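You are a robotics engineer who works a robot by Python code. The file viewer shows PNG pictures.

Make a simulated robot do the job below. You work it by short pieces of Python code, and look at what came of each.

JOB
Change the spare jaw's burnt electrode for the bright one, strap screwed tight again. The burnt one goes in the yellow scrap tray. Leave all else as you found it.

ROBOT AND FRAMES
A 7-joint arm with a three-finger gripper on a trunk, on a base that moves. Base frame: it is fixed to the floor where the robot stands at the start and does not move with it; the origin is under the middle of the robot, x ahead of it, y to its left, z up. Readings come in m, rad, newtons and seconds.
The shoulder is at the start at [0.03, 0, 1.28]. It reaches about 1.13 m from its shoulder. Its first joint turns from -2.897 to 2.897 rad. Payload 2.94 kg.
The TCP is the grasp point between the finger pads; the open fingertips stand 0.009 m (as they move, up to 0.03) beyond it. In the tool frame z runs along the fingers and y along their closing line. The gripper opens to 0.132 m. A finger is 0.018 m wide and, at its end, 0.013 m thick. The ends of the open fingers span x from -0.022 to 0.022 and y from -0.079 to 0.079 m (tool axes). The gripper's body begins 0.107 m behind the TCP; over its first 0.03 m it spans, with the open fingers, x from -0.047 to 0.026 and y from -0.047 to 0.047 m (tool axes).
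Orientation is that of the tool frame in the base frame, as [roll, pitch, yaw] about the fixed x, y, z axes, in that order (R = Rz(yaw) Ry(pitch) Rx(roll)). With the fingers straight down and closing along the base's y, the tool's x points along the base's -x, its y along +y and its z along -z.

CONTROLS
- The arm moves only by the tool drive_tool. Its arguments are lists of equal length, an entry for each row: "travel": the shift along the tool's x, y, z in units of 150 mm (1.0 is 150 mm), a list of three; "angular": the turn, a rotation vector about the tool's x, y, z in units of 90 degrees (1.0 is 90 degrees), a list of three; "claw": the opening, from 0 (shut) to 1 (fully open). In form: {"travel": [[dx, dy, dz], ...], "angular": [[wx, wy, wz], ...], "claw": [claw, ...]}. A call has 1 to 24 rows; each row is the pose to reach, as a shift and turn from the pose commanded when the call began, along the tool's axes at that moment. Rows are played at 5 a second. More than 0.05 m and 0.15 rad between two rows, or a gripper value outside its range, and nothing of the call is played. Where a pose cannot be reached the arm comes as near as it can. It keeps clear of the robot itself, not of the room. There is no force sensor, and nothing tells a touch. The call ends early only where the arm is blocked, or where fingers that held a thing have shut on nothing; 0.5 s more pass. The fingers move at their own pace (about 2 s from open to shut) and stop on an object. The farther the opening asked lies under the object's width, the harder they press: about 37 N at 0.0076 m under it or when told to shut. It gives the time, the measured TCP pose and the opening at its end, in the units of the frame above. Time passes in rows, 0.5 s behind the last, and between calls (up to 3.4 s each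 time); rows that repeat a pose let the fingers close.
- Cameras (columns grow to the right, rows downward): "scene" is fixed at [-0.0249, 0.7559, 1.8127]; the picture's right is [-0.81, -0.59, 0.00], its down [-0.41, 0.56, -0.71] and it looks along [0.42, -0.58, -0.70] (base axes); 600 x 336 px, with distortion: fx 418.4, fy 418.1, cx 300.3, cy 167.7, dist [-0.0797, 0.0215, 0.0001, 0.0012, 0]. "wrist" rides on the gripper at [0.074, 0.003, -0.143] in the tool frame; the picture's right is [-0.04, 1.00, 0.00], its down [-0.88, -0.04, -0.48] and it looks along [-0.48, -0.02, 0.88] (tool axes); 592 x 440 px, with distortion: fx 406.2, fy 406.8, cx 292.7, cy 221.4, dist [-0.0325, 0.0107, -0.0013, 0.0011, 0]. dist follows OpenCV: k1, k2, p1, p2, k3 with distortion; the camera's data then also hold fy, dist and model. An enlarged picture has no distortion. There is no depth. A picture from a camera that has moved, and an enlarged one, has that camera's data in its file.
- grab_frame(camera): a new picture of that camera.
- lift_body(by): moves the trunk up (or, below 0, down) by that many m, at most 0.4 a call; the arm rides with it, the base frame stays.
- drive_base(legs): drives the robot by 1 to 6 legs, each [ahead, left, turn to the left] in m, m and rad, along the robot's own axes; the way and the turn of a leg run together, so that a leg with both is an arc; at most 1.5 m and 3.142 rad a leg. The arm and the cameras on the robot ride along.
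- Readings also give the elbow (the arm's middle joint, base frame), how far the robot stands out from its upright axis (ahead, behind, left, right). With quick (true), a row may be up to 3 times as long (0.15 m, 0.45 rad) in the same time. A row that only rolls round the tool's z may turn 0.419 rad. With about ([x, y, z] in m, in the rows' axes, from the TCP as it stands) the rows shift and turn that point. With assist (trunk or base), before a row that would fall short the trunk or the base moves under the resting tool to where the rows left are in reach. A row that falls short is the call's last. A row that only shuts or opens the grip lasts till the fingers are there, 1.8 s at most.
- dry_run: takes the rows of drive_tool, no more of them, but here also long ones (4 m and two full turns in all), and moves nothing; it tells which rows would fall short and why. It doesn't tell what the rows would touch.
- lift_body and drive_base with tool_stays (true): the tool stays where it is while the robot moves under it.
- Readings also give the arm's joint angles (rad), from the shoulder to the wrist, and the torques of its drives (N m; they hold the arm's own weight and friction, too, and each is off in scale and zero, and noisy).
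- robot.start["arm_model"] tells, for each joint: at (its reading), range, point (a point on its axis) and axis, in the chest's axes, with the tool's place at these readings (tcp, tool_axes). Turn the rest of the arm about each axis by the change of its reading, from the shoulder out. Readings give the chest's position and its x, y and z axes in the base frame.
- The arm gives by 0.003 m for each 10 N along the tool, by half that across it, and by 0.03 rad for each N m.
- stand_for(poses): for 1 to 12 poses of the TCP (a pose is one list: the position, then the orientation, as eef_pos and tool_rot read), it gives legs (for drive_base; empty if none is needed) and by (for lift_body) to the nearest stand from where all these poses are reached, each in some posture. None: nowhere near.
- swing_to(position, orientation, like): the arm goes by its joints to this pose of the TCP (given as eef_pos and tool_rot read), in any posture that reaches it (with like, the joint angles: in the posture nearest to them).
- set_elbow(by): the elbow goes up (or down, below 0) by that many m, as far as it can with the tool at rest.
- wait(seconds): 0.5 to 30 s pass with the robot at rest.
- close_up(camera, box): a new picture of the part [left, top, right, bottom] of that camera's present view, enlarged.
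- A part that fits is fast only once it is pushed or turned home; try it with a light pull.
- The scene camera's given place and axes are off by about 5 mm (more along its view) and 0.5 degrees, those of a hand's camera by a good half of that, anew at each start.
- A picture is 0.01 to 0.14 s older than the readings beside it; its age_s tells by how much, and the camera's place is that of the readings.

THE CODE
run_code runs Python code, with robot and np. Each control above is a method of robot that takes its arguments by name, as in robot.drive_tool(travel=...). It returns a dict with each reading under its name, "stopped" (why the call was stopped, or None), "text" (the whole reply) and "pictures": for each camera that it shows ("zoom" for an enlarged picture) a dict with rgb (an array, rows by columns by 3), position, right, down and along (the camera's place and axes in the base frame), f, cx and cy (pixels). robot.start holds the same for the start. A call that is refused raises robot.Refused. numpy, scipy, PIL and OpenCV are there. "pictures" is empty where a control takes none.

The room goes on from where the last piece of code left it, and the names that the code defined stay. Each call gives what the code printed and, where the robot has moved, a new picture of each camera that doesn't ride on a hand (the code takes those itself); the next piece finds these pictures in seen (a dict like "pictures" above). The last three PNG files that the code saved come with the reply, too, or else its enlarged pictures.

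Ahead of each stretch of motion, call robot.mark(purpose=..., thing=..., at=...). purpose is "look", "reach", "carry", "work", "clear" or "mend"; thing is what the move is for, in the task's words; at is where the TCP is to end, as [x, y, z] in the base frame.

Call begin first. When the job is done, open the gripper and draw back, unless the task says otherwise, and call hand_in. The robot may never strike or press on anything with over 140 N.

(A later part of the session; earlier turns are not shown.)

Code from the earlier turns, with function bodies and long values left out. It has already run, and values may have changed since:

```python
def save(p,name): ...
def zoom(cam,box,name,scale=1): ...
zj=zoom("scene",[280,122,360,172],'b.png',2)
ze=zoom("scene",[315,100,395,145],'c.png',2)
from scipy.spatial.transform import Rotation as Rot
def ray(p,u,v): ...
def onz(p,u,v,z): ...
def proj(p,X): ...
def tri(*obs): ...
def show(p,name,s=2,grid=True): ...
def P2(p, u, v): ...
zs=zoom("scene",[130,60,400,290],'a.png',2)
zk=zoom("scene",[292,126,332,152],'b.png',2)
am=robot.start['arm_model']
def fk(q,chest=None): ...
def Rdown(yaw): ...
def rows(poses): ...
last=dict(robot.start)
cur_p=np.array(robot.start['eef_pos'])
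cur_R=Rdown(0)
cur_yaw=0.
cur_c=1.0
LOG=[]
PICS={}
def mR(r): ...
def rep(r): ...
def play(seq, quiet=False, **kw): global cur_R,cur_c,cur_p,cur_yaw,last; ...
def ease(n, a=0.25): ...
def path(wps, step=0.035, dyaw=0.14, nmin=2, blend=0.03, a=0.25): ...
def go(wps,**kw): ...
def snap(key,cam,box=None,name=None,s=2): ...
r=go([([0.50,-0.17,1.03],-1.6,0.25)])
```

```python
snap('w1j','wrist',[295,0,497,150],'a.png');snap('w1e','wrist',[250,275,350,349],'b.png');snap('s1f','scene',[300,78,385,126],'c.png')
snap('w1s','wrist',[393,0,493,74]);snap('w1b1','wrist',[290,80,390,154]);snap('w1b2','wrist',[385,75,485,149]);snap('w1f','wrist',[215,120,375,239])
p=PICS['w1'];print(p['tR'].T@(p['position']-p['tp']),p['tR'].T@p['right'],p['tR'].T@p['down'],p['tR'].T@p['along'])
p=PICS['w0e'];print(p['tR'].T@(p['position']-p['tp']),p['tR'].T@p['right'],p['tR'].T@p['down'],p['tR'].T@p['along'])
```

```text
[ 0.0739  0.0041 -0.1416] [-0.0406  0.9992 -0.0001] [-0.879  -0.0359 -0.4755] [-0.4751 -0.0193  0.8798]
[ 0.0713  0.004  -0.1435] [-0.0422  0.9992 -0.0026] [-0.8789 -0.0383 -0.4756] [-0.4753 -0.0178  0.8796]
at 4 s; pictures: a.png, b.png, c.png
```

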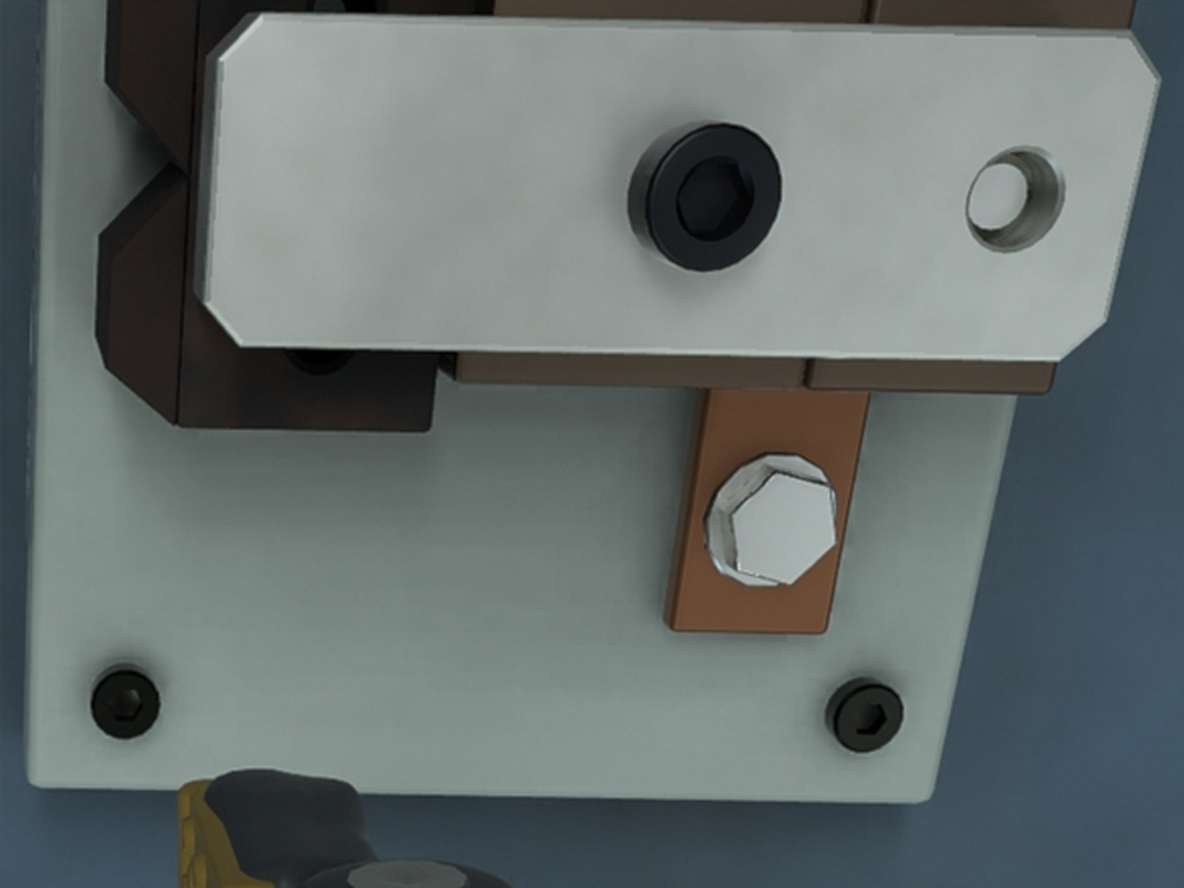

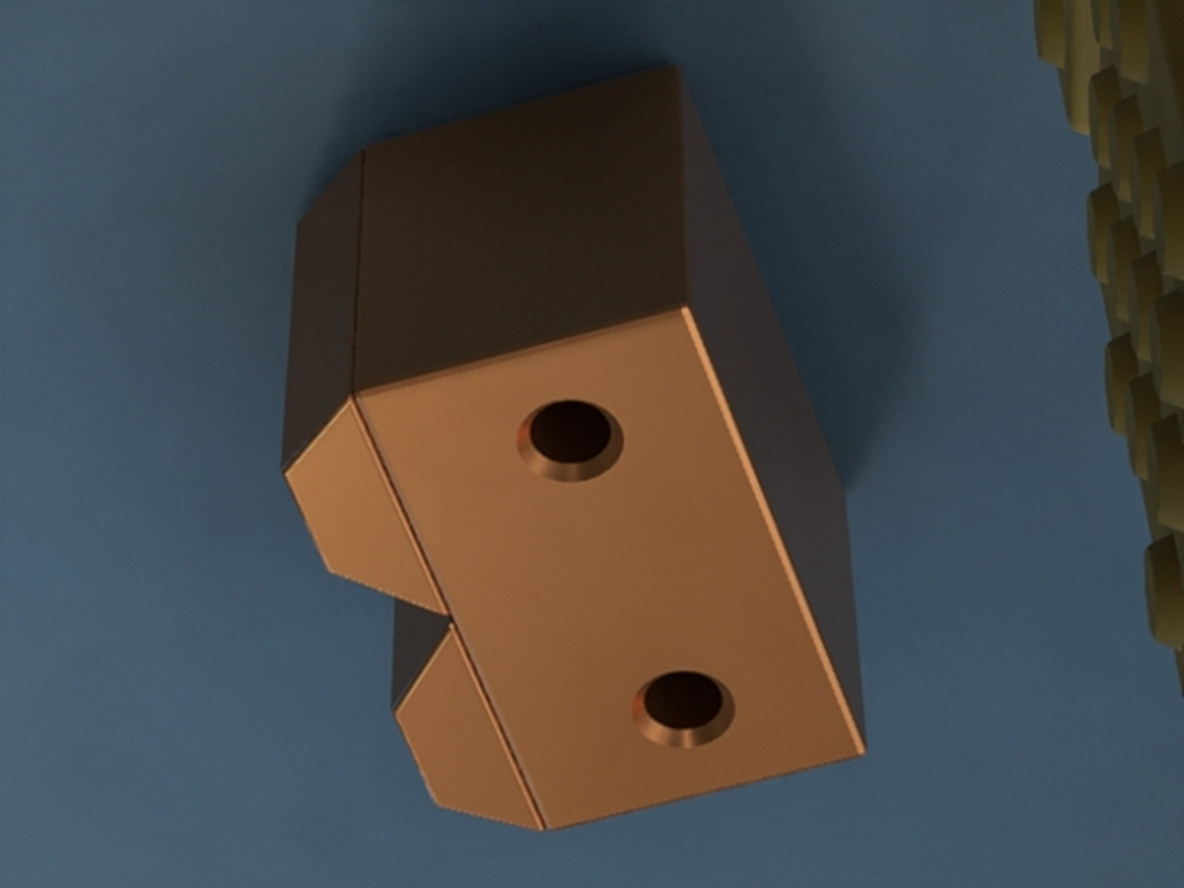

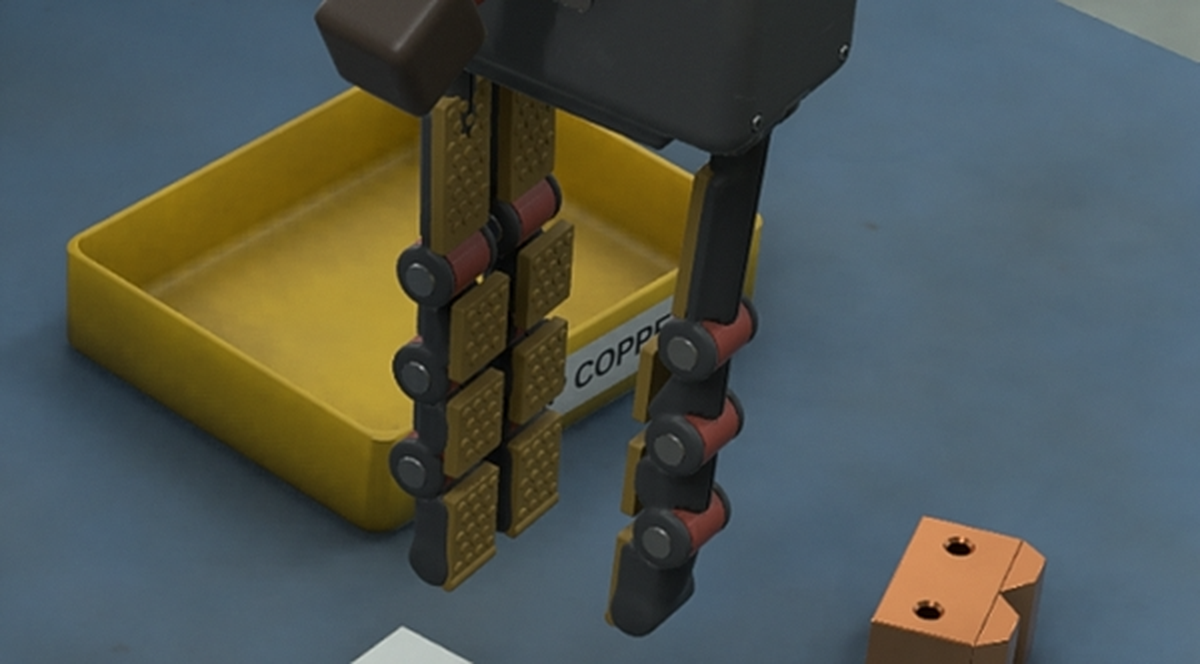

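```python
from scipy.optimize import least_squares
for k,p in (('zj',zj),('ze',ze),('zk',zk)):
    p['cam']='scene';p['stop']=0;PICS[k]=p
OBS=[]
def ob(key,**pts):
    for n,uv in pts.items(): OBS.append((key,n,np.array(P2(None,*uv)[1:])))
ob('w0e',eR=(436,631),eL=(783,550),eLo=(777,330),eRo=(329,435),eLob=(712,113))
ob('w1e',eL=(570,440),eR=(683,709),eLo=(283,472),eRo=(438,805),eLob=(298,222))
ob('ze',eL=(768,326),eR=(801,258),hh=(201.5,404))
ob('w0h',hh=(306,443),bFR=(1030,586),hNL=(519,349))
ob('w1',hNL=(867,379))
ob('zk',hh=(1006,34),hNL=(998,144),bFR=(616,216),bNR=(1155,520),sh=(383,232),sc=(569,292))
ob('zj',bNL=(466,576))
ob('w1j',bNR=(125,705),bFR=(870,718),sh=(1015,199),sc=(714,197))
def campose(p,x,stops):
    Rg=np.array([p['right'],p['down'],p['along']]).T
    U,_,V=np.linalg.svd(Rg);Rg=U@V
    if p['cam']=='scene':
        return np.array(p['position'])+x[0:3],Rot.from_rotvec(x[3:6]).as_matrix()@Rg
    i=stops.index(p['stop']);d=x[18+6*i:24+6*i]
    Rt=Rot.from_rotvec(x[15:18]+d[3:]).as_matrix()@p['cR'];pt=p['cp']+x[12:15]+d[:3]
    return pt+Rt@(HE_p+x[6:9]),Rt@Rot.from_rotvec(x[9:12]).as_matrix()@HE_R
HE_p=np.array([0.074,0.003,-0.143]);HE_R=np.array([[-0.0414,0.9992,-0.0013],[-0.879,-0.0371,-0.4755],[-0.4752,-0.0185,0.8797]]).T
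U,_,V=np.linalg.svd(HE_R);HE_R=U@V
def BA(verbose=True,extra=None):
    global X,PT,STOPS
    names=sorted({n for k,n,uv in OBS if sum(1 for o in OBS if o[1]==n)>1})
    stops=sorted({PICS[k]['stop'] for k,n,uv in OBS if PICS[k]['cam']=='wrist'})
    rp={PICS[k]['stop']:PICS[k] for k,n,uv in OBS if PICS[k]['cam']=='wrist'}
    n0=18+6*len(stops)
    x0=np.r_[np.zeros(n0),np.concatenate([tri(*[(PICS[k],*uv) for k,m,uv in OBS if m==n])[0] for n in names])]
    def res(x,dbg=False):
        out=[];C={}
        for k,n,uv in OBS:
            if n not in names: continue
            p=PICS[k]
            if k not in C: C[k]=campose(p,x,stops)
            o,R=C[k];i=names.index(n);d=R.T@(x[n0+3*i:n0+3*i+3]-o)
            e=np.array([p['cx']+p['f']*d[0]/d[2],p['cy']+p['f']*d[1]/d[2]])-uv
            s=np.hypot(0.6,p['f']*0.0002)
            if dbg and np.linalg.norm(e)>2*s: print('  big',k,n,e)
            out+=list(e/s)
        out+=list(x[0:3]/.006)+list(x[3:6]/.009)+list(x[6:9]/.003)+list(x[9:12]/.005)+list(x[12:15]/.002)+list(x[15:18]/.004)
        for i,s in enumerate(stops):
            d=x[18+6*i:24+6*i];p=rp[s]
            out+=list(d[:3]/.0007)+list(d[3:]/.004)
            out+=list((p['cp']+x[12:15]+d[:3]-p['tp'])/.001)+list((x[15:18]+d[3:]-Rot.from_matrix(p['tR']@p['cR'].T).as_rotvec())/.002)
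        if extra: out+=extra({n:x[n0+3*i:n0+3*i+3] for i,n in enumerate(names)})
        return np.array(out)
    s=least_squares(res,x0,x_scale=0.001);X=s.x;STOPS=stops
    PT={n:X[n0+3*i:n0+3*i+3] for i,n in enumerate(names)}
    sd=np.sqrt(np.diag(np.linalg.inv(s.jac.T@s.jac)))
    if verbose:
        res(X,True);print('cost',2*s.cost,len(s.fun)-len(X));print('scene',X[:6]);print('he',X[6:12],sd[6:12]);print('cmd off',X[12:18])
        for i,st in enumerate(stops): print('stop',st,X[18+6*i:24+6*i])
        for i,n in enumerate(names): print(n,PT[n],sd[n0+3*i:n0+3*i+3])
def fix(key):
    p=dict(PICS[key])
    if p['cam']=='wrist' and p['stop'] not in STOPS: o,R=campose(p,np.r_[X[:18],np.zeros(6)],[p['stop']])
    else: o,R=campose(p,X,STOPS)
    p['position']=o;p['right'],p['down'],p['along']=R.T;return p
def intool(key):
    p=dict(PICS[key]);p['position']=HE_p+X[6:9];p['right'],p['down'],p['along']=(Rot.from_rotvec(X[9:12]).as_matrix()@HE_R).T;return p
BA()
T,e=tri(P2(fix('s1f'),449,590),P2(fix('w1j'),180,785));print(T,e,cur_R.T@(T-cur_p-X[12:15]))
for uv in [(449,590),(495,555),(512,537),(558,502)]: print(cur_R.T@(onz(*P2(fix('s1f'),*uv),T[2])-cur_p-X[12:15]))
show(PICS['w1f'],'a.png')
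print(robot.grab_frame(camera='wrist').keys())
```

```text
big w0e eLob [ 1.3491 -1.9358]
  big w1e eLob [1.6939 1.5507]
  big ze eL [ 1.9288 -0.266 ]
  big ze eR [ 2.5608 -0.0685]
  big w0h bFR [ 2.2129 -4.2056]
  big w0h hNL [-4.0725  6.483 ]
  big w1 hNL [-24.0328  -4.5405]
  big zk hNL [-18.4445   2.4975]
  big zk bFR [ 9.2784 -2.1447]
  big zk sh [4.1948 1.6116]
  big w1j bFR [4.6804 0.9604]
cost 2303.138867986398 33
scene [-0.0221 -0.0075  0.003  -0.0062 -0.0083  0.0179]
he [-0.0043  0.0131  0.0007  0.0303 -0.0142  0.0156] [0.0016 0.0014 0.0029 0.0033 0.003  0.0037]
cmd off [-0.0001  0.0006  0.0008 -0.0001 -0.0001  0.    ]
stop 0 [ 0.      0.0001 -0.0003 -0.0013 -0.0018 -0.0035]
stop 1 [-0.     -0.      0.0004  0.0012  0.0017  0.0036]
bFR [ 0.613  -0.1885  0.8804] [0.0012 0.0014 0.0038]
bNR [ 0.5199 -0.1801  0.8784] [0.0012 0.0014 0.0036]
eL [ 0.4935 -0.3527  0.8898] [0.0009 0.001  0.0037]
eLo [ 0.4708 -0.3543  0.8901] [0.0009 0.001  0.0037]
eLob [ 0.4702 -0.3548  0.8597] [0.001  0.001  0.0038]
eR [ 0.5006 -0.381   0.8903] [0.0009 0.0009 0.0037]
eRo [ 0.4797 -0.3901  0.8905] [0.0009 0.0009 0.0037]
hNL [ 0.5938 -0.2411  0.8671] [0.0012 0.0013 0.0038]
hh [ 0.6013 -0.2628  0.8707] [0.0012 0.0012 0.0038]
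sc [ 0.5775 -0.1231  0.9271] [0.0013 0.0016 0.0036]
sh [ 0.6085 -0.1263  0.9191] [0.0014 0.0016 0.0037]
[ 0.5212 -0.1538  1.0039] [0.002, 0.002] [0.0163 0.0208 0.0269]
[0.0145 0.0196 0.0269]
[-0.0031  0.019   0.0269]
[-0.0113  0.02    0.0269]
[-0.0293  0.0195  0.0269]
dict_keys(['stopped', 'text', 'taken', 'pictures'])
at 4 s; pictures: a.png
```

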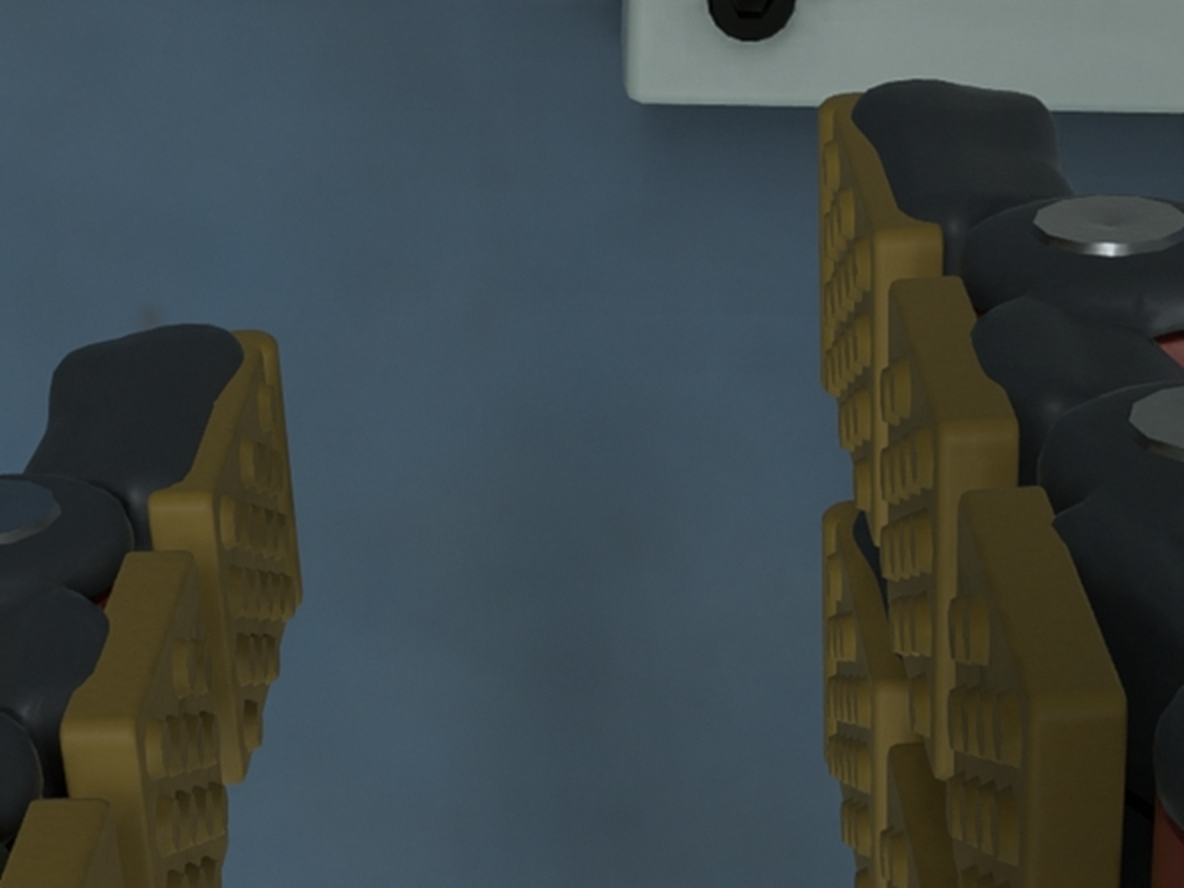

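```python
OBS[:]=[o for o in OBS if not(o[0]=='w1' and o[1]=='hNL')]
ob('w1',hFL=(867,379));ob('w0h',hFL=(452,544));ob('zk',hFL=(839,57))
FOBS=[]
def fob(key,*pts):
    for xx,sg,u,v in pts: FOBS.append((key,xx,sg,np.array(P2(None,u,v)[1:])))
fob('w1f',(.0218,1,820,96),(.0042,1,823,392),(-.0042,1,822,506),(-.0218,1,825,757),(.0088,-1,277,332),(-.0088,-1,302,607))
fob('s1f',(.0218,1,449,590),(.0042,1,495,555),(-.0042,1,512,537),(-.0218,1,558,502))
def BA(verbose=True,extra=None):
    global X,PT,STOPS,FP
    names=sorted({n for k,n,uv in OBS if sum(1 for o in OBS if o[1]==n)>1})
    stops=sorted({PICS[k]['stop'] for k,n,uv in OBS if PICS[k]['cam']=='wrist'})
    fst=sorted({PICS[o[0]]['stop'] for o in FOBS})
    rp={PICS[k]['stop']:PICS[k] for k,n,uv in OBS if PICS[k]['cam']=='wrist'}
    nf=18+6*len(stops);n0=nf+2*len(fst)
    x0=np.r_[np.zeros(nf),[.016,.028]*len(fst),np.concatenate([tri(*[(PICS[k],*uv) for k,m,uv in OBS if m==n])[0] for n in names])]
    def res(x,dbg=False):
        out=[];C={}
        def one(k,P,uv,n,s0):
            p=PICS[k]
            if k not in C: C[k]=campose(p,x,stops)
            o,R=C[k];d=R.T@(P-o)
            e=np.array([p['cx']+p['f']*d[0]/d[2],p['cy']+p['f']*d[1]/d[2]])-uv
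            s=np.hypot(0.5,p['f']*s0/d[2])
            if dbg and np.linalg.norm(e)>2*s: print('  big',k,n,e,s)
            return list(e/s)
        for k,n,uv in OBS:
            if n not in names: continue
            i=names.index(n);out+=one(k,x[n0+3*i:n0+3*i+3],uv,n,0.0001)
        for k,xx,sg,uv in FOBS:
            p=PICS[k];i=stops.index(p['stop']);d=x[18+6*i:24+6*i];j=fst.index(p['stop'])
            Rt=Rot.from_rotvec(x[15:18]+d[3:]).as_matrix()@p['cR'];pt=p['cp']+x[12:15]+d[:3]
            out+=one(k,pt+Rt@np.array([xx,sg*x[nf+2*j],x[nf+2*j+1]]),uv,(xx,sg),0.0004)
        out+=list(x[0:3]/.006)+list(x[3:6]/.009)+list(x[6:9]/.003)+list(x[9:12]/.005)+list(x[12:15]/.002)+list(x[15:18]/.004)
        for i,s in enumerate(stops):
            d=x[18+6*i:24+6*i];p=rp[s]
            out+=list(d[:3]/.0007)+list(d[3:]/.004)
            out+=list((p['cp']+x[12:15]+d[:3]-p['tp'])/.001)+list((x[15:18]+d[3:]-Rot.from_matrix(p['tR']@p['cR'].T).as_rotvec())/.002)
        if extra: out+=extra({n:x[n0+3*i:n0+3*i+3] for i,n in enumerate(names)})
        return np.array(out)
    s=least_squares(res,x0,x_scale=0.001);X=s.x;STOPS=stops
    PT={n:X[n0+3*i:n0+3*i+3] for i,n in enumerate(names)};FP=X[nf:n0]
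    sd=np.sqrt(np.diag(np.linalg.inv(s.jac.T@s.jac)))
    if verbose:
        res(X,True);print('cost',2*s.cost,len(s.fun)-len(X));print('scene',X[:6]);print('he',X[6:12],sd[6:12]);print('cmd off',X[12:18]);print('fingers',FP,sd[nf:n0])
        for i,st in enumerate(stops): print('stop',st,X[18+6*i:24+6*i])
        for i,n in enumerate(names): print(n,PT[n],sd[n0+3*i:n0+3*i+3])
BA()
```

```text
cost 20.366717640498972 52
scene [-0.0008 -0.0009 -0.0005 -0.0047 -0.0026  0.0018]
he [-0.0018  0.002  -0.0001  0.0035 -0.0027  0.0064] [0.0006 0.0005 0.0029 0.0029 0.0024 0.0026]
cmd off [-0.0003  0.0005  0.0008  0.0001 -0.0007  0.0005]
fingers [0.0164 0.0277] [0.0002 0.0031]
stop 0 [ 0.0003 -0.0003 -0.0004 -0.0007  0.0003 -0.0011]
stop 1 [-0.0004  0.0004  0.0005  0.0008 -0.001   0.0016]
bFR [ 0.6115 -0.183   0.8774] [0.001  0.001  0.0036]
bNR [ 0.5175 -0.1746  0.8766] [0.0009 0.0009 0.0034]
eL [ 0.4919 -0.3512  0.8826] [0.0008 0.0008 0.0034]
eLo [ 0.469  -0.3529  0.8825] [0.0008 0.0008 0.0033]
eLob [ 0.4689 -0.3528  0.8511] [0.0008 0.0009 0.0034]
eR [ 0.4992 -0.3802  0.8827] [0.0009 0.0008 0.0034]
eRo [ 0.4783 -0.3896  0.8824] [0.0009 0.0008 0.0034]
hFL [ 0.6134 -0.2408  0.8674] [0.001  0.001  0.0036]
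hNL [ 0.5845 -0.2381  0.8671] [0.0009 0.0009 0.0035]
hh [ 0.5972 -0.2591  0.8674] [0.0009 0.0009 0.0035]
sc [ 0.574  -0.1172  0.9268] [0.0009 0.0009 0.0033]
sh [ 0.6057 -0.1202  0.9192] [0.001  0.001  0.0034]
at 4 s; pictures: none, as the robot has not moved
```

```python
robot.mark(purpose="reach",thing="the strap's screw",at=[0.574,-0.1175,0.948])
r=go([([0.570,-0.120,0.995],-2.9,0.25),([0.5742,-0.1176,0.970],-3.1,0.25)])
snap('w2','wrist',name='a.png')
def wbox(P,w=100):
    p=snap('_t','wrist');p=fix('_t');u,v=proj(p,P)
    u=np.clip(u,w/2,592-w/2);h=w*0.74;v=np.clip(v,h/2,440-h/2)
    return [u-w/2,v-h/2,u+w/2,v+h/2]
snap('w2s','wrist',[215,70,375,189],'b.png')
snap('s2','scene',[275,105,355,150],'c.png');
```

```text
t 7.2 stop None pos [ 0.5736 -0.1151  0.9723] err mm [-0.6  2.5  2.3] yaw -3.097 rot err [-0.0027  0.0029  0.0034] w 0.0331
   q [0.209, 0.431, 0.538, 1.627, -0.005, 0.543, 2.892] tau [0.72, -28.94, -22.47, -8.05, -0.28, -0.13, -0.06] chest [0.0077, 0.0004, 1.2777]
at 7 s; pictures: scene, a.png, b.png, c.png
```

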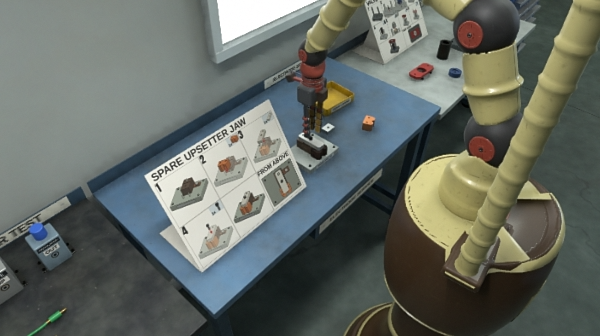

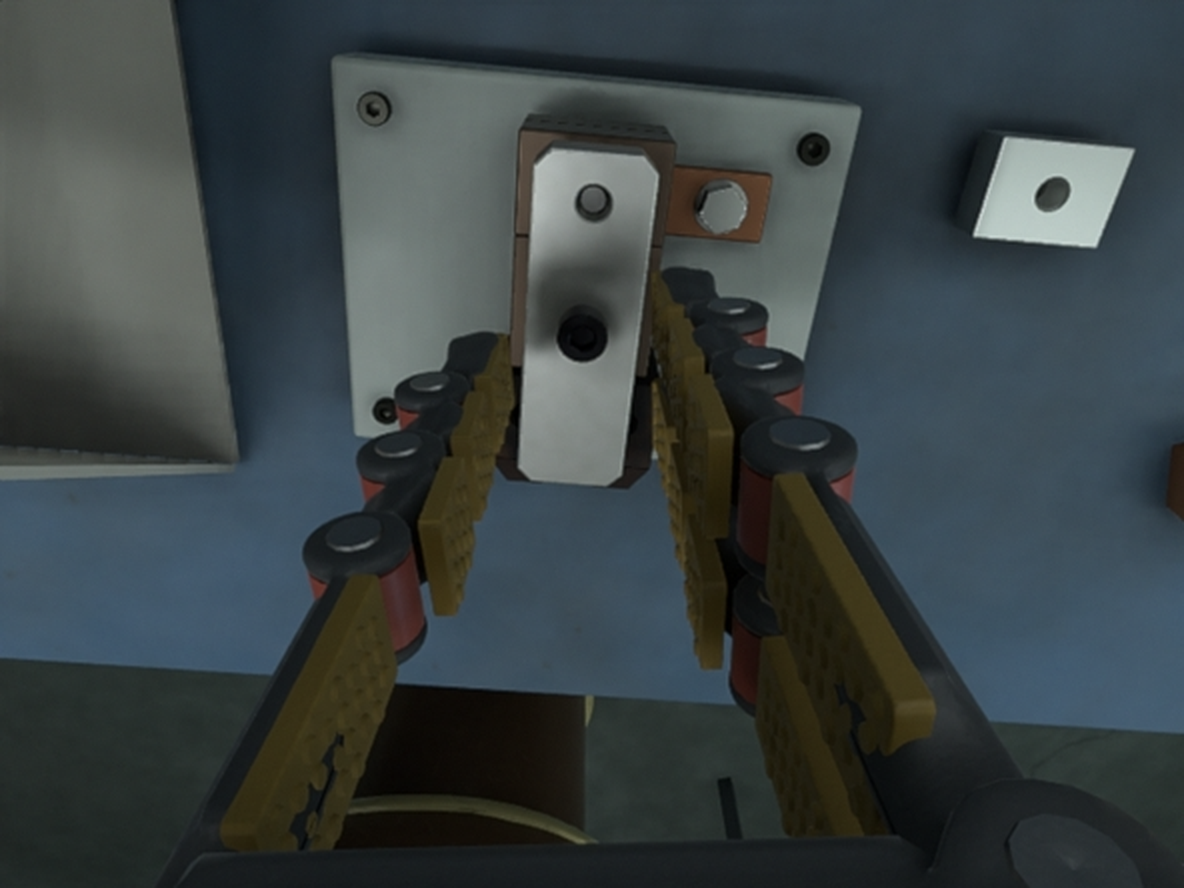

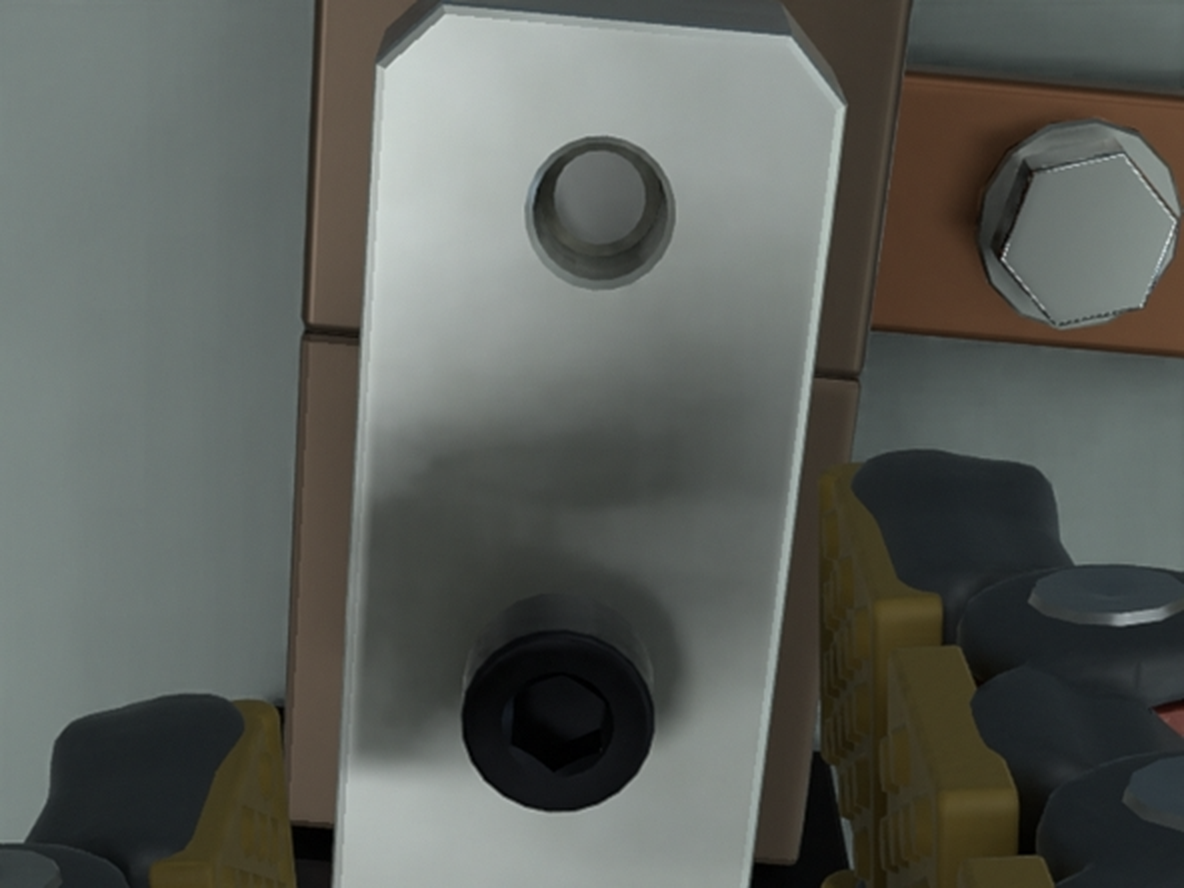

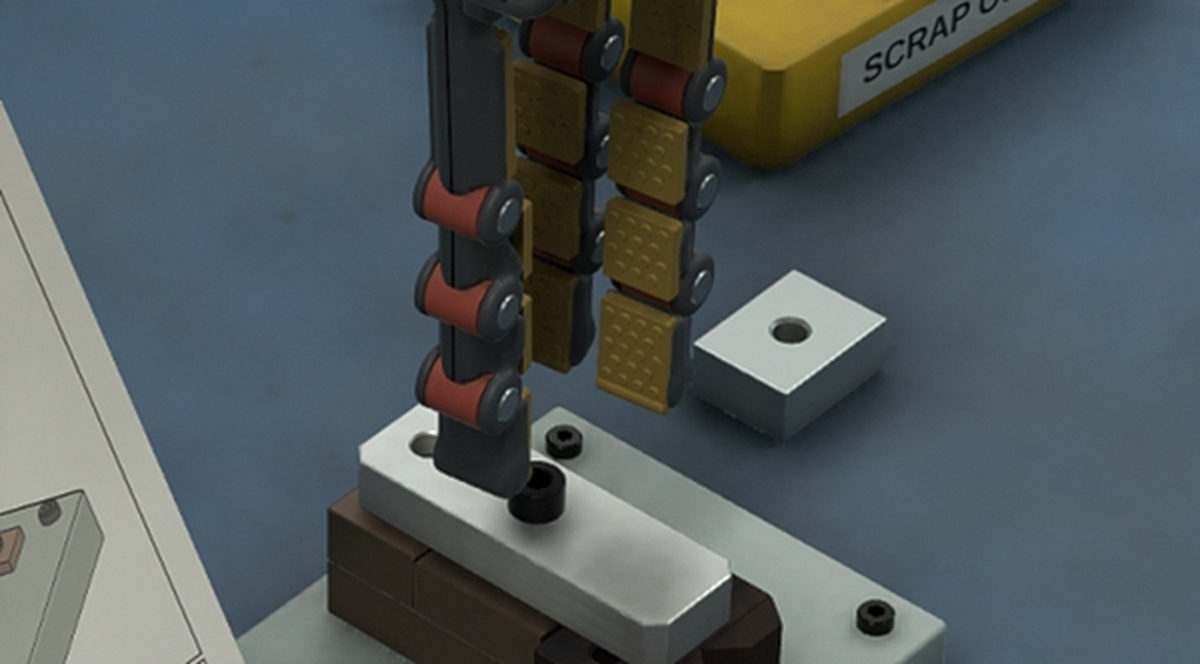

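```python
snap('w2h','wrist',[472,55,572,129],'a.png');snap('w2b','wrist',[340,45,440,119],'b.png');snap('w2l','wrist',[150,25,420,225],'c.png');
```

```text
at 7 s; pictures: a.png, b.png, c.png
```

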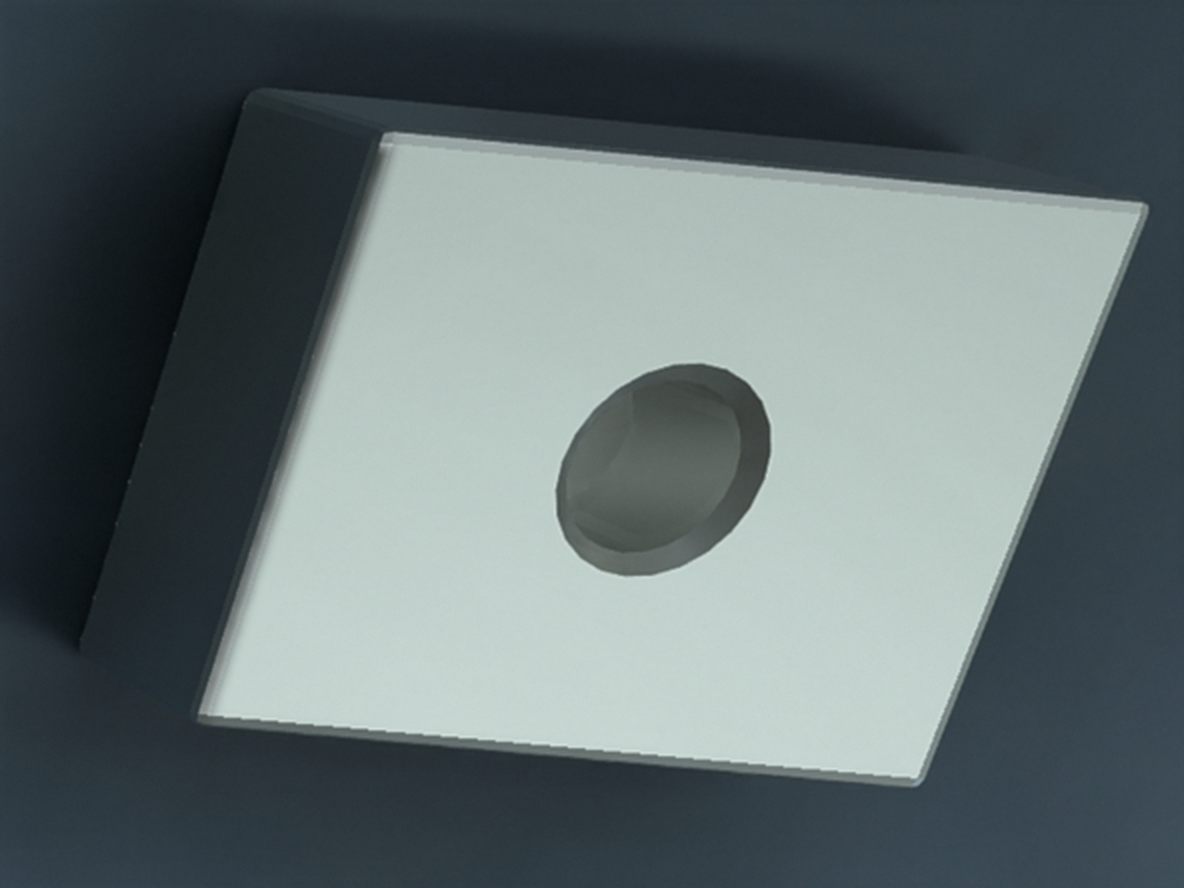

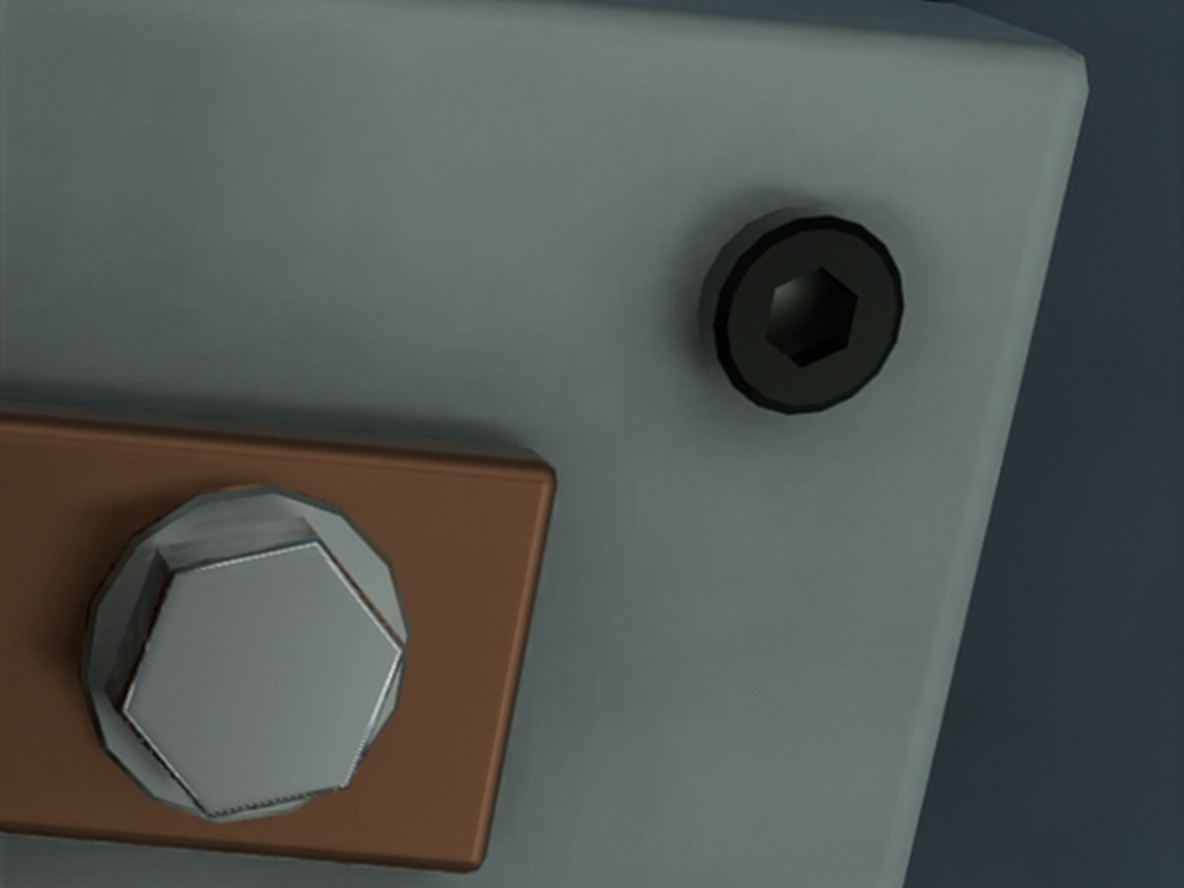

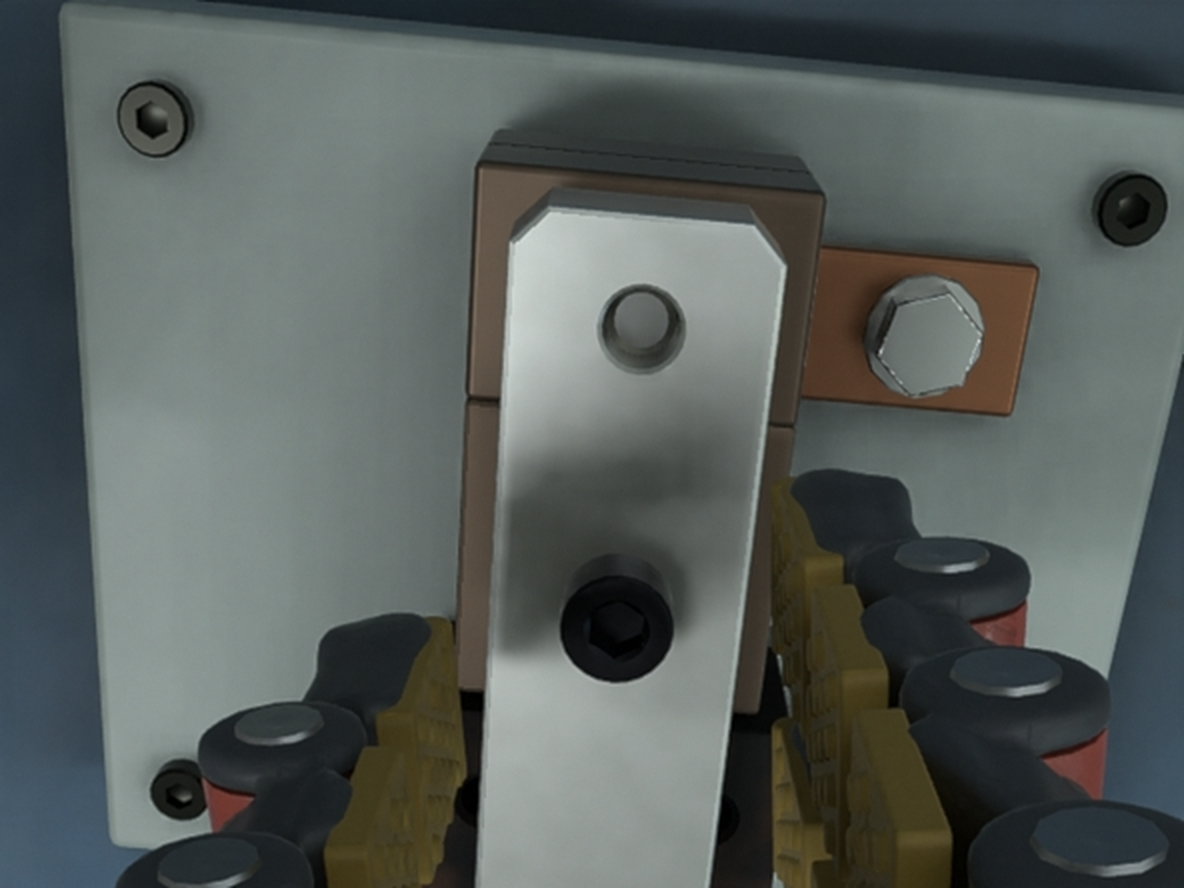

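```python
ob('w2h',hh=(664,470));ob('w2b',bFR=(811,317),hx=(262,680));ob('w1j',hx=(784,528))
ob('w2s',sh=(600,213),sc=(558,723));ob('w2l',bFL=(152,120),bNL=(179,795))
ob('s2',bFR=(564,436),bNR=(876,612),hh=(790,330))
fob('w2s',(.0218,1,820,466),(.0042,1,823,762),(.0088,-1,277,702))
fob('s2',(-.0218,1,665,415),(-.0042,1,597,385),(.0042,1,569,373))
BA()
def toolpose(stop=None):
    i=STOPS.index(stop if stop is not None else len(LOG));d=X[18+6*i:24+6*i]
    cp,y=LOG[STOPS[i]-1][:2]
    return cp+X[12:15]+d[:3],Rot.from_rotvec(X[15:18]+d[3:]).as_matrix()@Rdown(y)
pt,Rt=toolpose();print('tip',pt+Rt@[0,0,FP[-1]],'cmd',cur_p)
# hex orientation of the tight screw
p=fix('w2s')
for uv in [(562,674),(604,701),(600,749),(555,771),(513,743),(517,696)]:
    d=onz(*P2(p,*uv),PT['sc'][2])-PT['sc'];print(np.degrees(np.arctan2(d[1],d[0])),np.linalg.norm(d))
print('head dia',np.linalg.norm(onz(*P2(p,462,720),PT['sc'][2]-.001)-onz(*P2(p,655,720),PT['sc'][2]-.001)))
print('strap w',np.linalg.norm(onz(*P2(p,372,200),PT['sh'][2])-onz(*P2(p,832,227),PT['sh'][2])))
print('hole',np.linalg.norm(onz(*P2(p,525,213),PT['sh'][2])-onz(*P2(p,676,213),PT['sh'][2])))
```

```text
cost 36.00256131411059 84
scene [-0.0008  0.0008  0.0005 -0.0053 -0.0003  0.0032]
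he [-0.0017  0.0023  0.0002  0.0058 -0.002   0.0054] [0.0005 0.0004 0.0028 0.002  0.0019 0.0021]
cmd off [-0.0004  0.0011  0.0013 -0.0004  0.      0.0012]
fingers [0.0165 0.0287 0.0167 0.0282] [0.0002 0.0029 0.0002 0.0029]
stop 0 [ 0.0004 -0.0004 -0.0004  0.0001 -0.0005 -0.0015]
stop 1 [-0.0002  0.0004  0.0002  0.0009 -0.0014  0.0015]
stop 2 [-0.0003  0.0002  0.0003 -0.0014  0.0019  0.0012]
bFR [ 0.6115 -0.1821  0.8763] [0.0007 0.0007 0.0031]
bNL [ 0.5284 -0.0496  0.8757] [0.0007 0.0008 0.003 ]
bNR [ 0.5173 -0.1738  0.8757] [0.0006 0.0006 0.003 ]
eL [ 0.4919 -0.3507  0.8819] [0.0007 0.0007 0.003 ]
eLo [ 0.469  -0.3525  0.8818] [0.0007 0.0007 0.003 ]
eLob [ 0.4688 -0.3524  0.8504] [0.0007 0.0007 0.003 ]
eR [ 0.4993 -0.3797  0.882 ] [0.0007 0.0007 0.003 ]
eRo [ 0.4783 -0.3891  0.8817] [0.0007 0.0007 0.003 ]
hFL [ 0.6134 -0.24    0.8664] [0.0007 0.0007 0.0031]
hNL [ 0.5845 -0.2373  0.8661] [0.0007 0.0007 0.0031]
hh [ 0.5972 -0.2583  0.8665] [0.0007 0.0007 0.0031]
hx [ 0.5963 -0.1563  0.8838] [0.0007 0.0007 0.0031]
sc [ 0.5739 -0.1163  0.9259] [0.0006 0.0006 0.003 ]
sh [ 0.6056 -0.1192  0.9183] [0.0007 0.0007 0.003 ]
tip [ 0.5735 -0.1164  0.9434] cmd [ 0.5742 -0.1176  0.97  ]
-5.353517120400641 0.0034535059361280713
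-63.67344771810721 0.0034703466775991387
-123.30406555397414 0.003406980664699029
176.93505982618709 0.003451865918427476
115.56587111593669 0.0033147491162445935
54.64339767166024 0.003287171058882943
head dia 0.012967023232550516
strap w 0.02949966950931784
hole 0.009664903097123829
at 7 s; pictures: none, as the robot has not moved
```

```python
zs['cam']='scene';zs['stop']=0;PICS['zs']=zs
p=fix('w2');o,d1=ray(*P2(p,237,466));_,d2=ray(*P2(p,0,470));n=np.cross(d1,d2)
os_,ds=ray(*P2(fix('zs'),614,117));top=os_+ds*((o-os_)@n)/(ds@n);bot=onz(*P2(fix('zs'),720,365),.85)
print('card edge',bot,top)
for z in (1.0,1.06,1.08,1.1,top[2]):
    q=bot+(top-bot)*(z-bot[2])/(top[2]-bot[2]);print(z,np.linalg.norm(q[:2]-PT['sc'][:2]))
S=np.array([0.5745,-0.1175,0.9474])
robot.mark(purpose="reach",thing="the strap's screw",at=list(S))
r=go([(S,-3.1,0.18)],step=0.01)
snap('w3s','wrist',[215,100,375,219],'a.png');snap('s3','scene',[285,118,345,152],'b.png');snap('w3','wrist',name='c.png');
```

```text
card edge [0.4967 0.0157 0.85  ] [0.644  0.0023 1.1142]
1.0 0.1245641587696766
1.06 0.1277518346222624
1.08 0.13072955121548593
1.1 0.13457597022468615
1.1142197750945244 0.1377997904567205
t 8.3 stop None pos [ 0.5738 -0.1146  0.9491] err mm [-0.7  2.9  1.7] yaw -3.096 rot err [0.0005 0.001  0.0044] w 0.0238
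   q [0.211, 0.466, 0.555, 1.609, 0.0, 0.508, 2.885] tau [1.58, -28.5, -22.28, -7.42, -0.11, -0.14, -0.03] chest [0.0077, 0.0005, 1.2777]
at 8 s; pictures: scene, a.png, b.png, c.png
```

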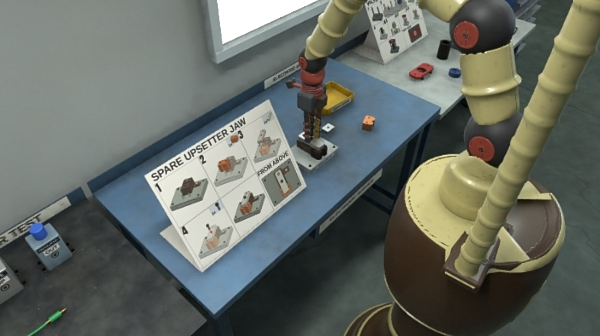

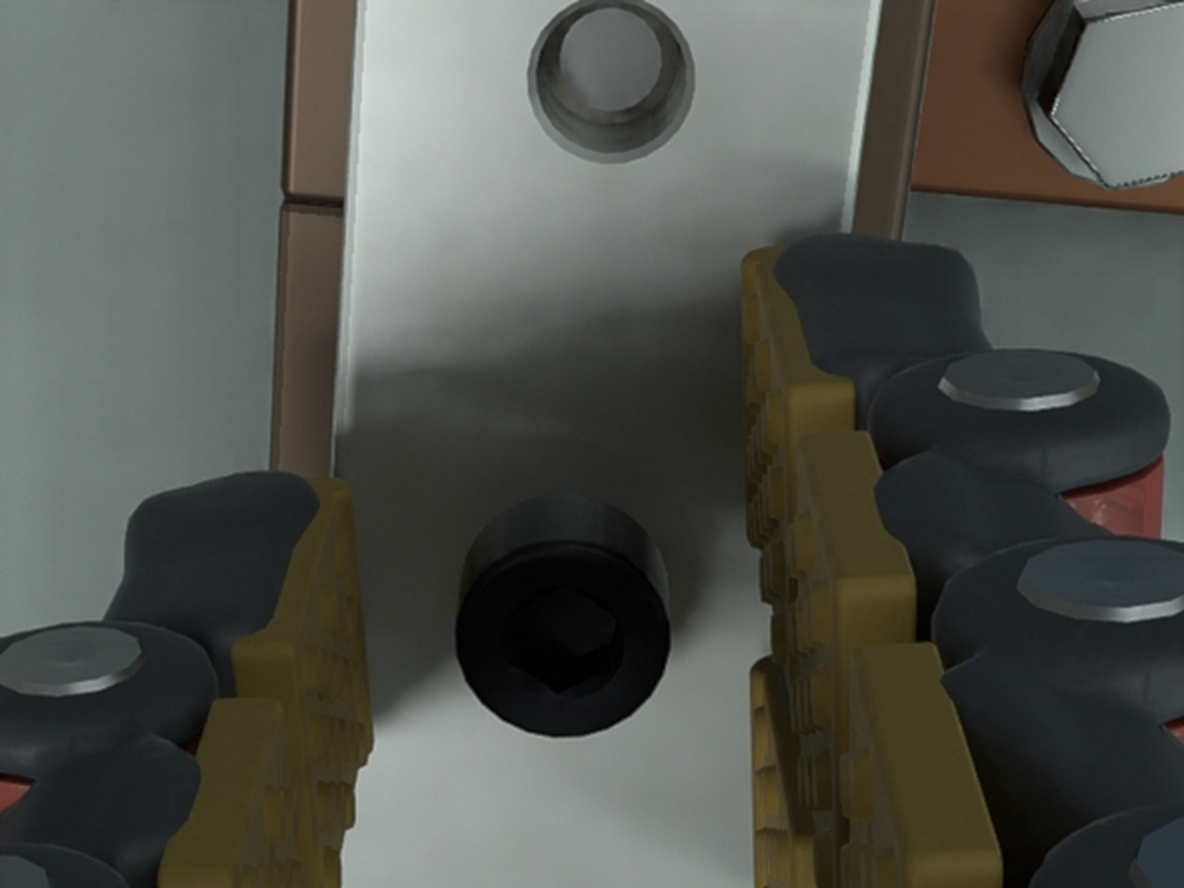

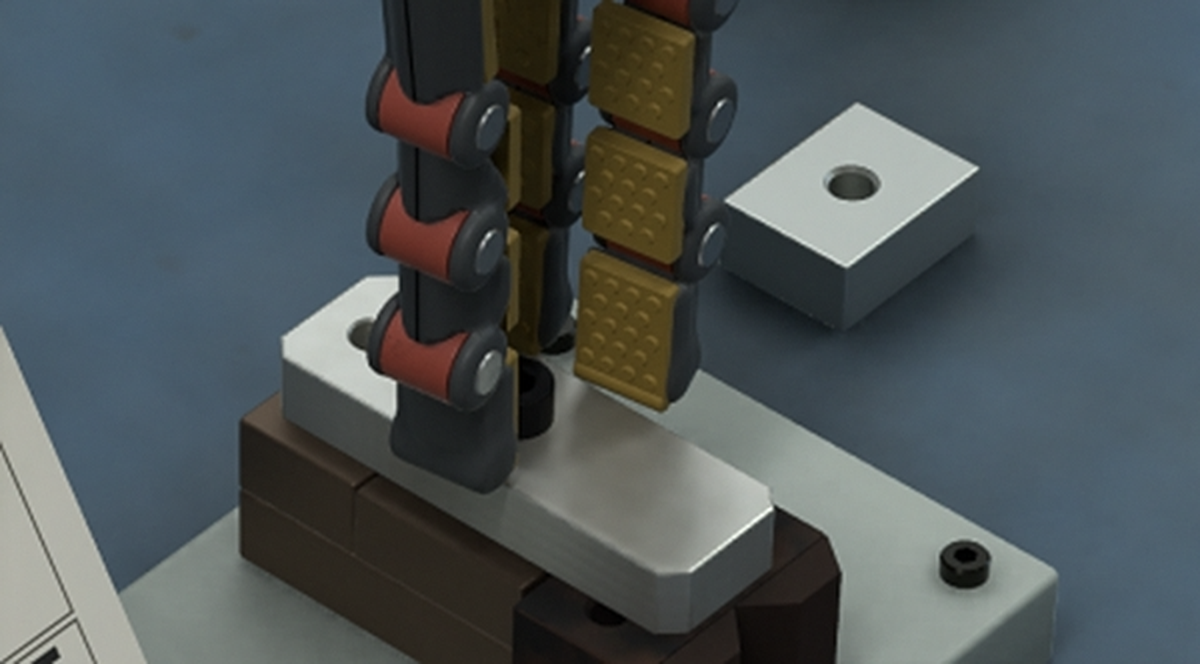

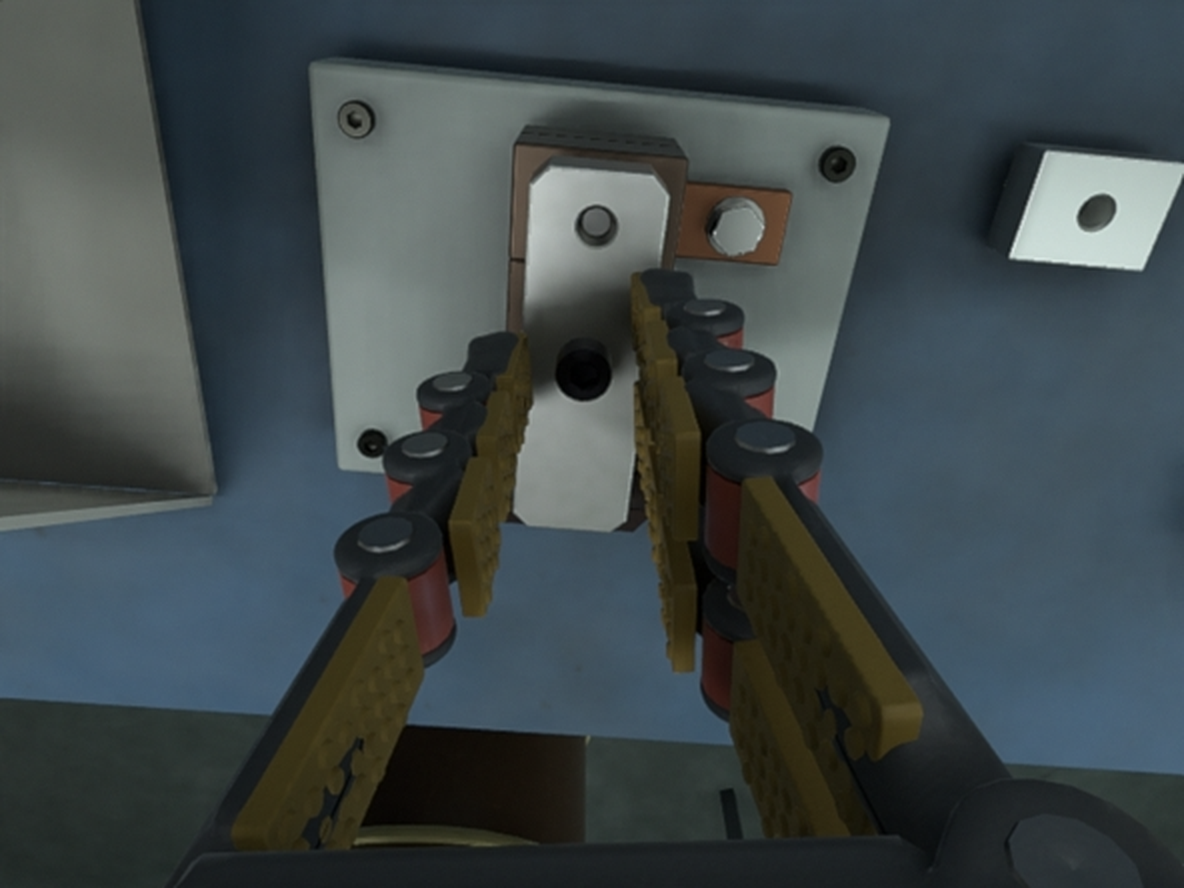

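```python
ob('w3s',sh=(611,78),sc=(563,640));ob('w3',bFL=(355,119),bFR=(839,165),hh=(1097,212),bNL=(372,444))
fob('w3s',(.0218,1,742,252),(.0042,1,746,547),(-.0042,1,751,661),(.0088,-1,351,479),(-.0088,-1,374,752))
fob('s3',(-.0218,1,665,411),(-.0042,1,573,372),(.0042,1,538,355))
BA()
pt,Rt=toolpose();print('tip',pt+Rt@[0,0,FP[-1]],'cmd',cur_p)
robot.mark(purpose="work",thing="the strap's screw",at=list(S))
r=play([(S,-3.1,0.0)])
def bright(key,name,g=0.55):
    a=np.asarray(PICS[key]['rgb']).astype(float)/255
    show({'rgb':255*a**g},name)
snap('w4s','wrist',[215,100,375,219]);bright('w4s','a.png');snap('s4','scene',[285,118,345,152],'b.png');
```

```text
cost 50.88238931850654 115
scene [-0.0005  0.0008  0.0004 -0.0051 -0.0005  0.003 ]
he [-0.0017  0.0023  0.0001  0.0055 -0.002   0.0056] [0.0004 0.0004 0.0028 0.0019 0.0018 0.002 ]
cmd off [-0.0005  0.0015  0.0014 -0.0002  0.0002  0.0018]
fingers [0.0165 0.0286 0.0166 0.028  0.012  0.0276] [0.0002 0.0029 0.0002 0.0029 0.0002 0.0029]
stop 0 [ 0.0005 -0.0006 -0.0004 -0.0001 -0.0007 -0.002 ]
stop 1 [-0.0001  0.0003  0.0001  0.0008 -0.0016  0.0011]
stop 2 [-0.0002  0.0001  0.0001 -0.0019  0.0008  0.0009]
stop 3 [-0.0002  0.0004  0.0003  0.0009  0.0017  0.0018]
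bFL [ 0.6223 -0.0571  0.8729] [0.0015 0.0035 0.0137]
bFR [ 0.6116 -0.1818  0.8765] [0.0006 0.0006 0.0031]
bNL [ 0.5286 -0.0495  0.8757] [0.0006 0.0006 0.003 ]
bNR [ 0.5174 -0.1735  0.8759] [0.0006 0.0006 0.003 ]
eL [ 0.492  -0.3504  0.882 ] [0.0006 0.0006 0.0029]
eLo [ 0.4691 -0.3521  0.8818] [0.0006 0.0006 0.0029]
eLob [ 0.4689 -0.3521  0.8504] [0.0006 0.0006 0.003 ]
eR [ 0.4994 -0.3794  0.882 ] [0.0007 0.0006 0.003 ]
eRo [ 0.4784 -0.3888  0.8818] [0.0007 0.0006 0.0029]
hFL [ 0.6135 -0.2396  0.8666] [0.0006 0.0006 0.0031]
hNL [ 0.5845 -0.237   0.8663] [0.0006 0.0006 0.003 ]
hh [ 0.5973 -0.258   0.8666] [0.0006 0.0006 0.003 ]
hx [ 0.5964 -0.156   0.8839] [0.0006 0.0006 0.003 ]
sc [ 0.5739 -0.116   0.9261] [0.0005 0.0005 0.0029]
sh [ 0.6056 -0.1189  0.9185] [0.0006 0.0005 0.003 ]
tip [ 0.5737 -0.1156  0.9215] cmd [ 0.5745 -0.1175  0.9474]
t 9.4 stop None pos [ 0.5737 -0.1141  0.9492] err mm [-0.8  3.4  1.8] yaw -3.100 rot err [0.0005 0.002  0.0004] w 0.0101
   q [0.211, 0.468, 0.555, 1.609, 0.002, 0.508, 2.887] tau [2.72, -29.26, -23.94, -8.39, -0.45, -0.41, -0.17] chest [0.0061, 0.0016, 1.2787]
at 9 s; pictures: scene, a.png, b.png
```

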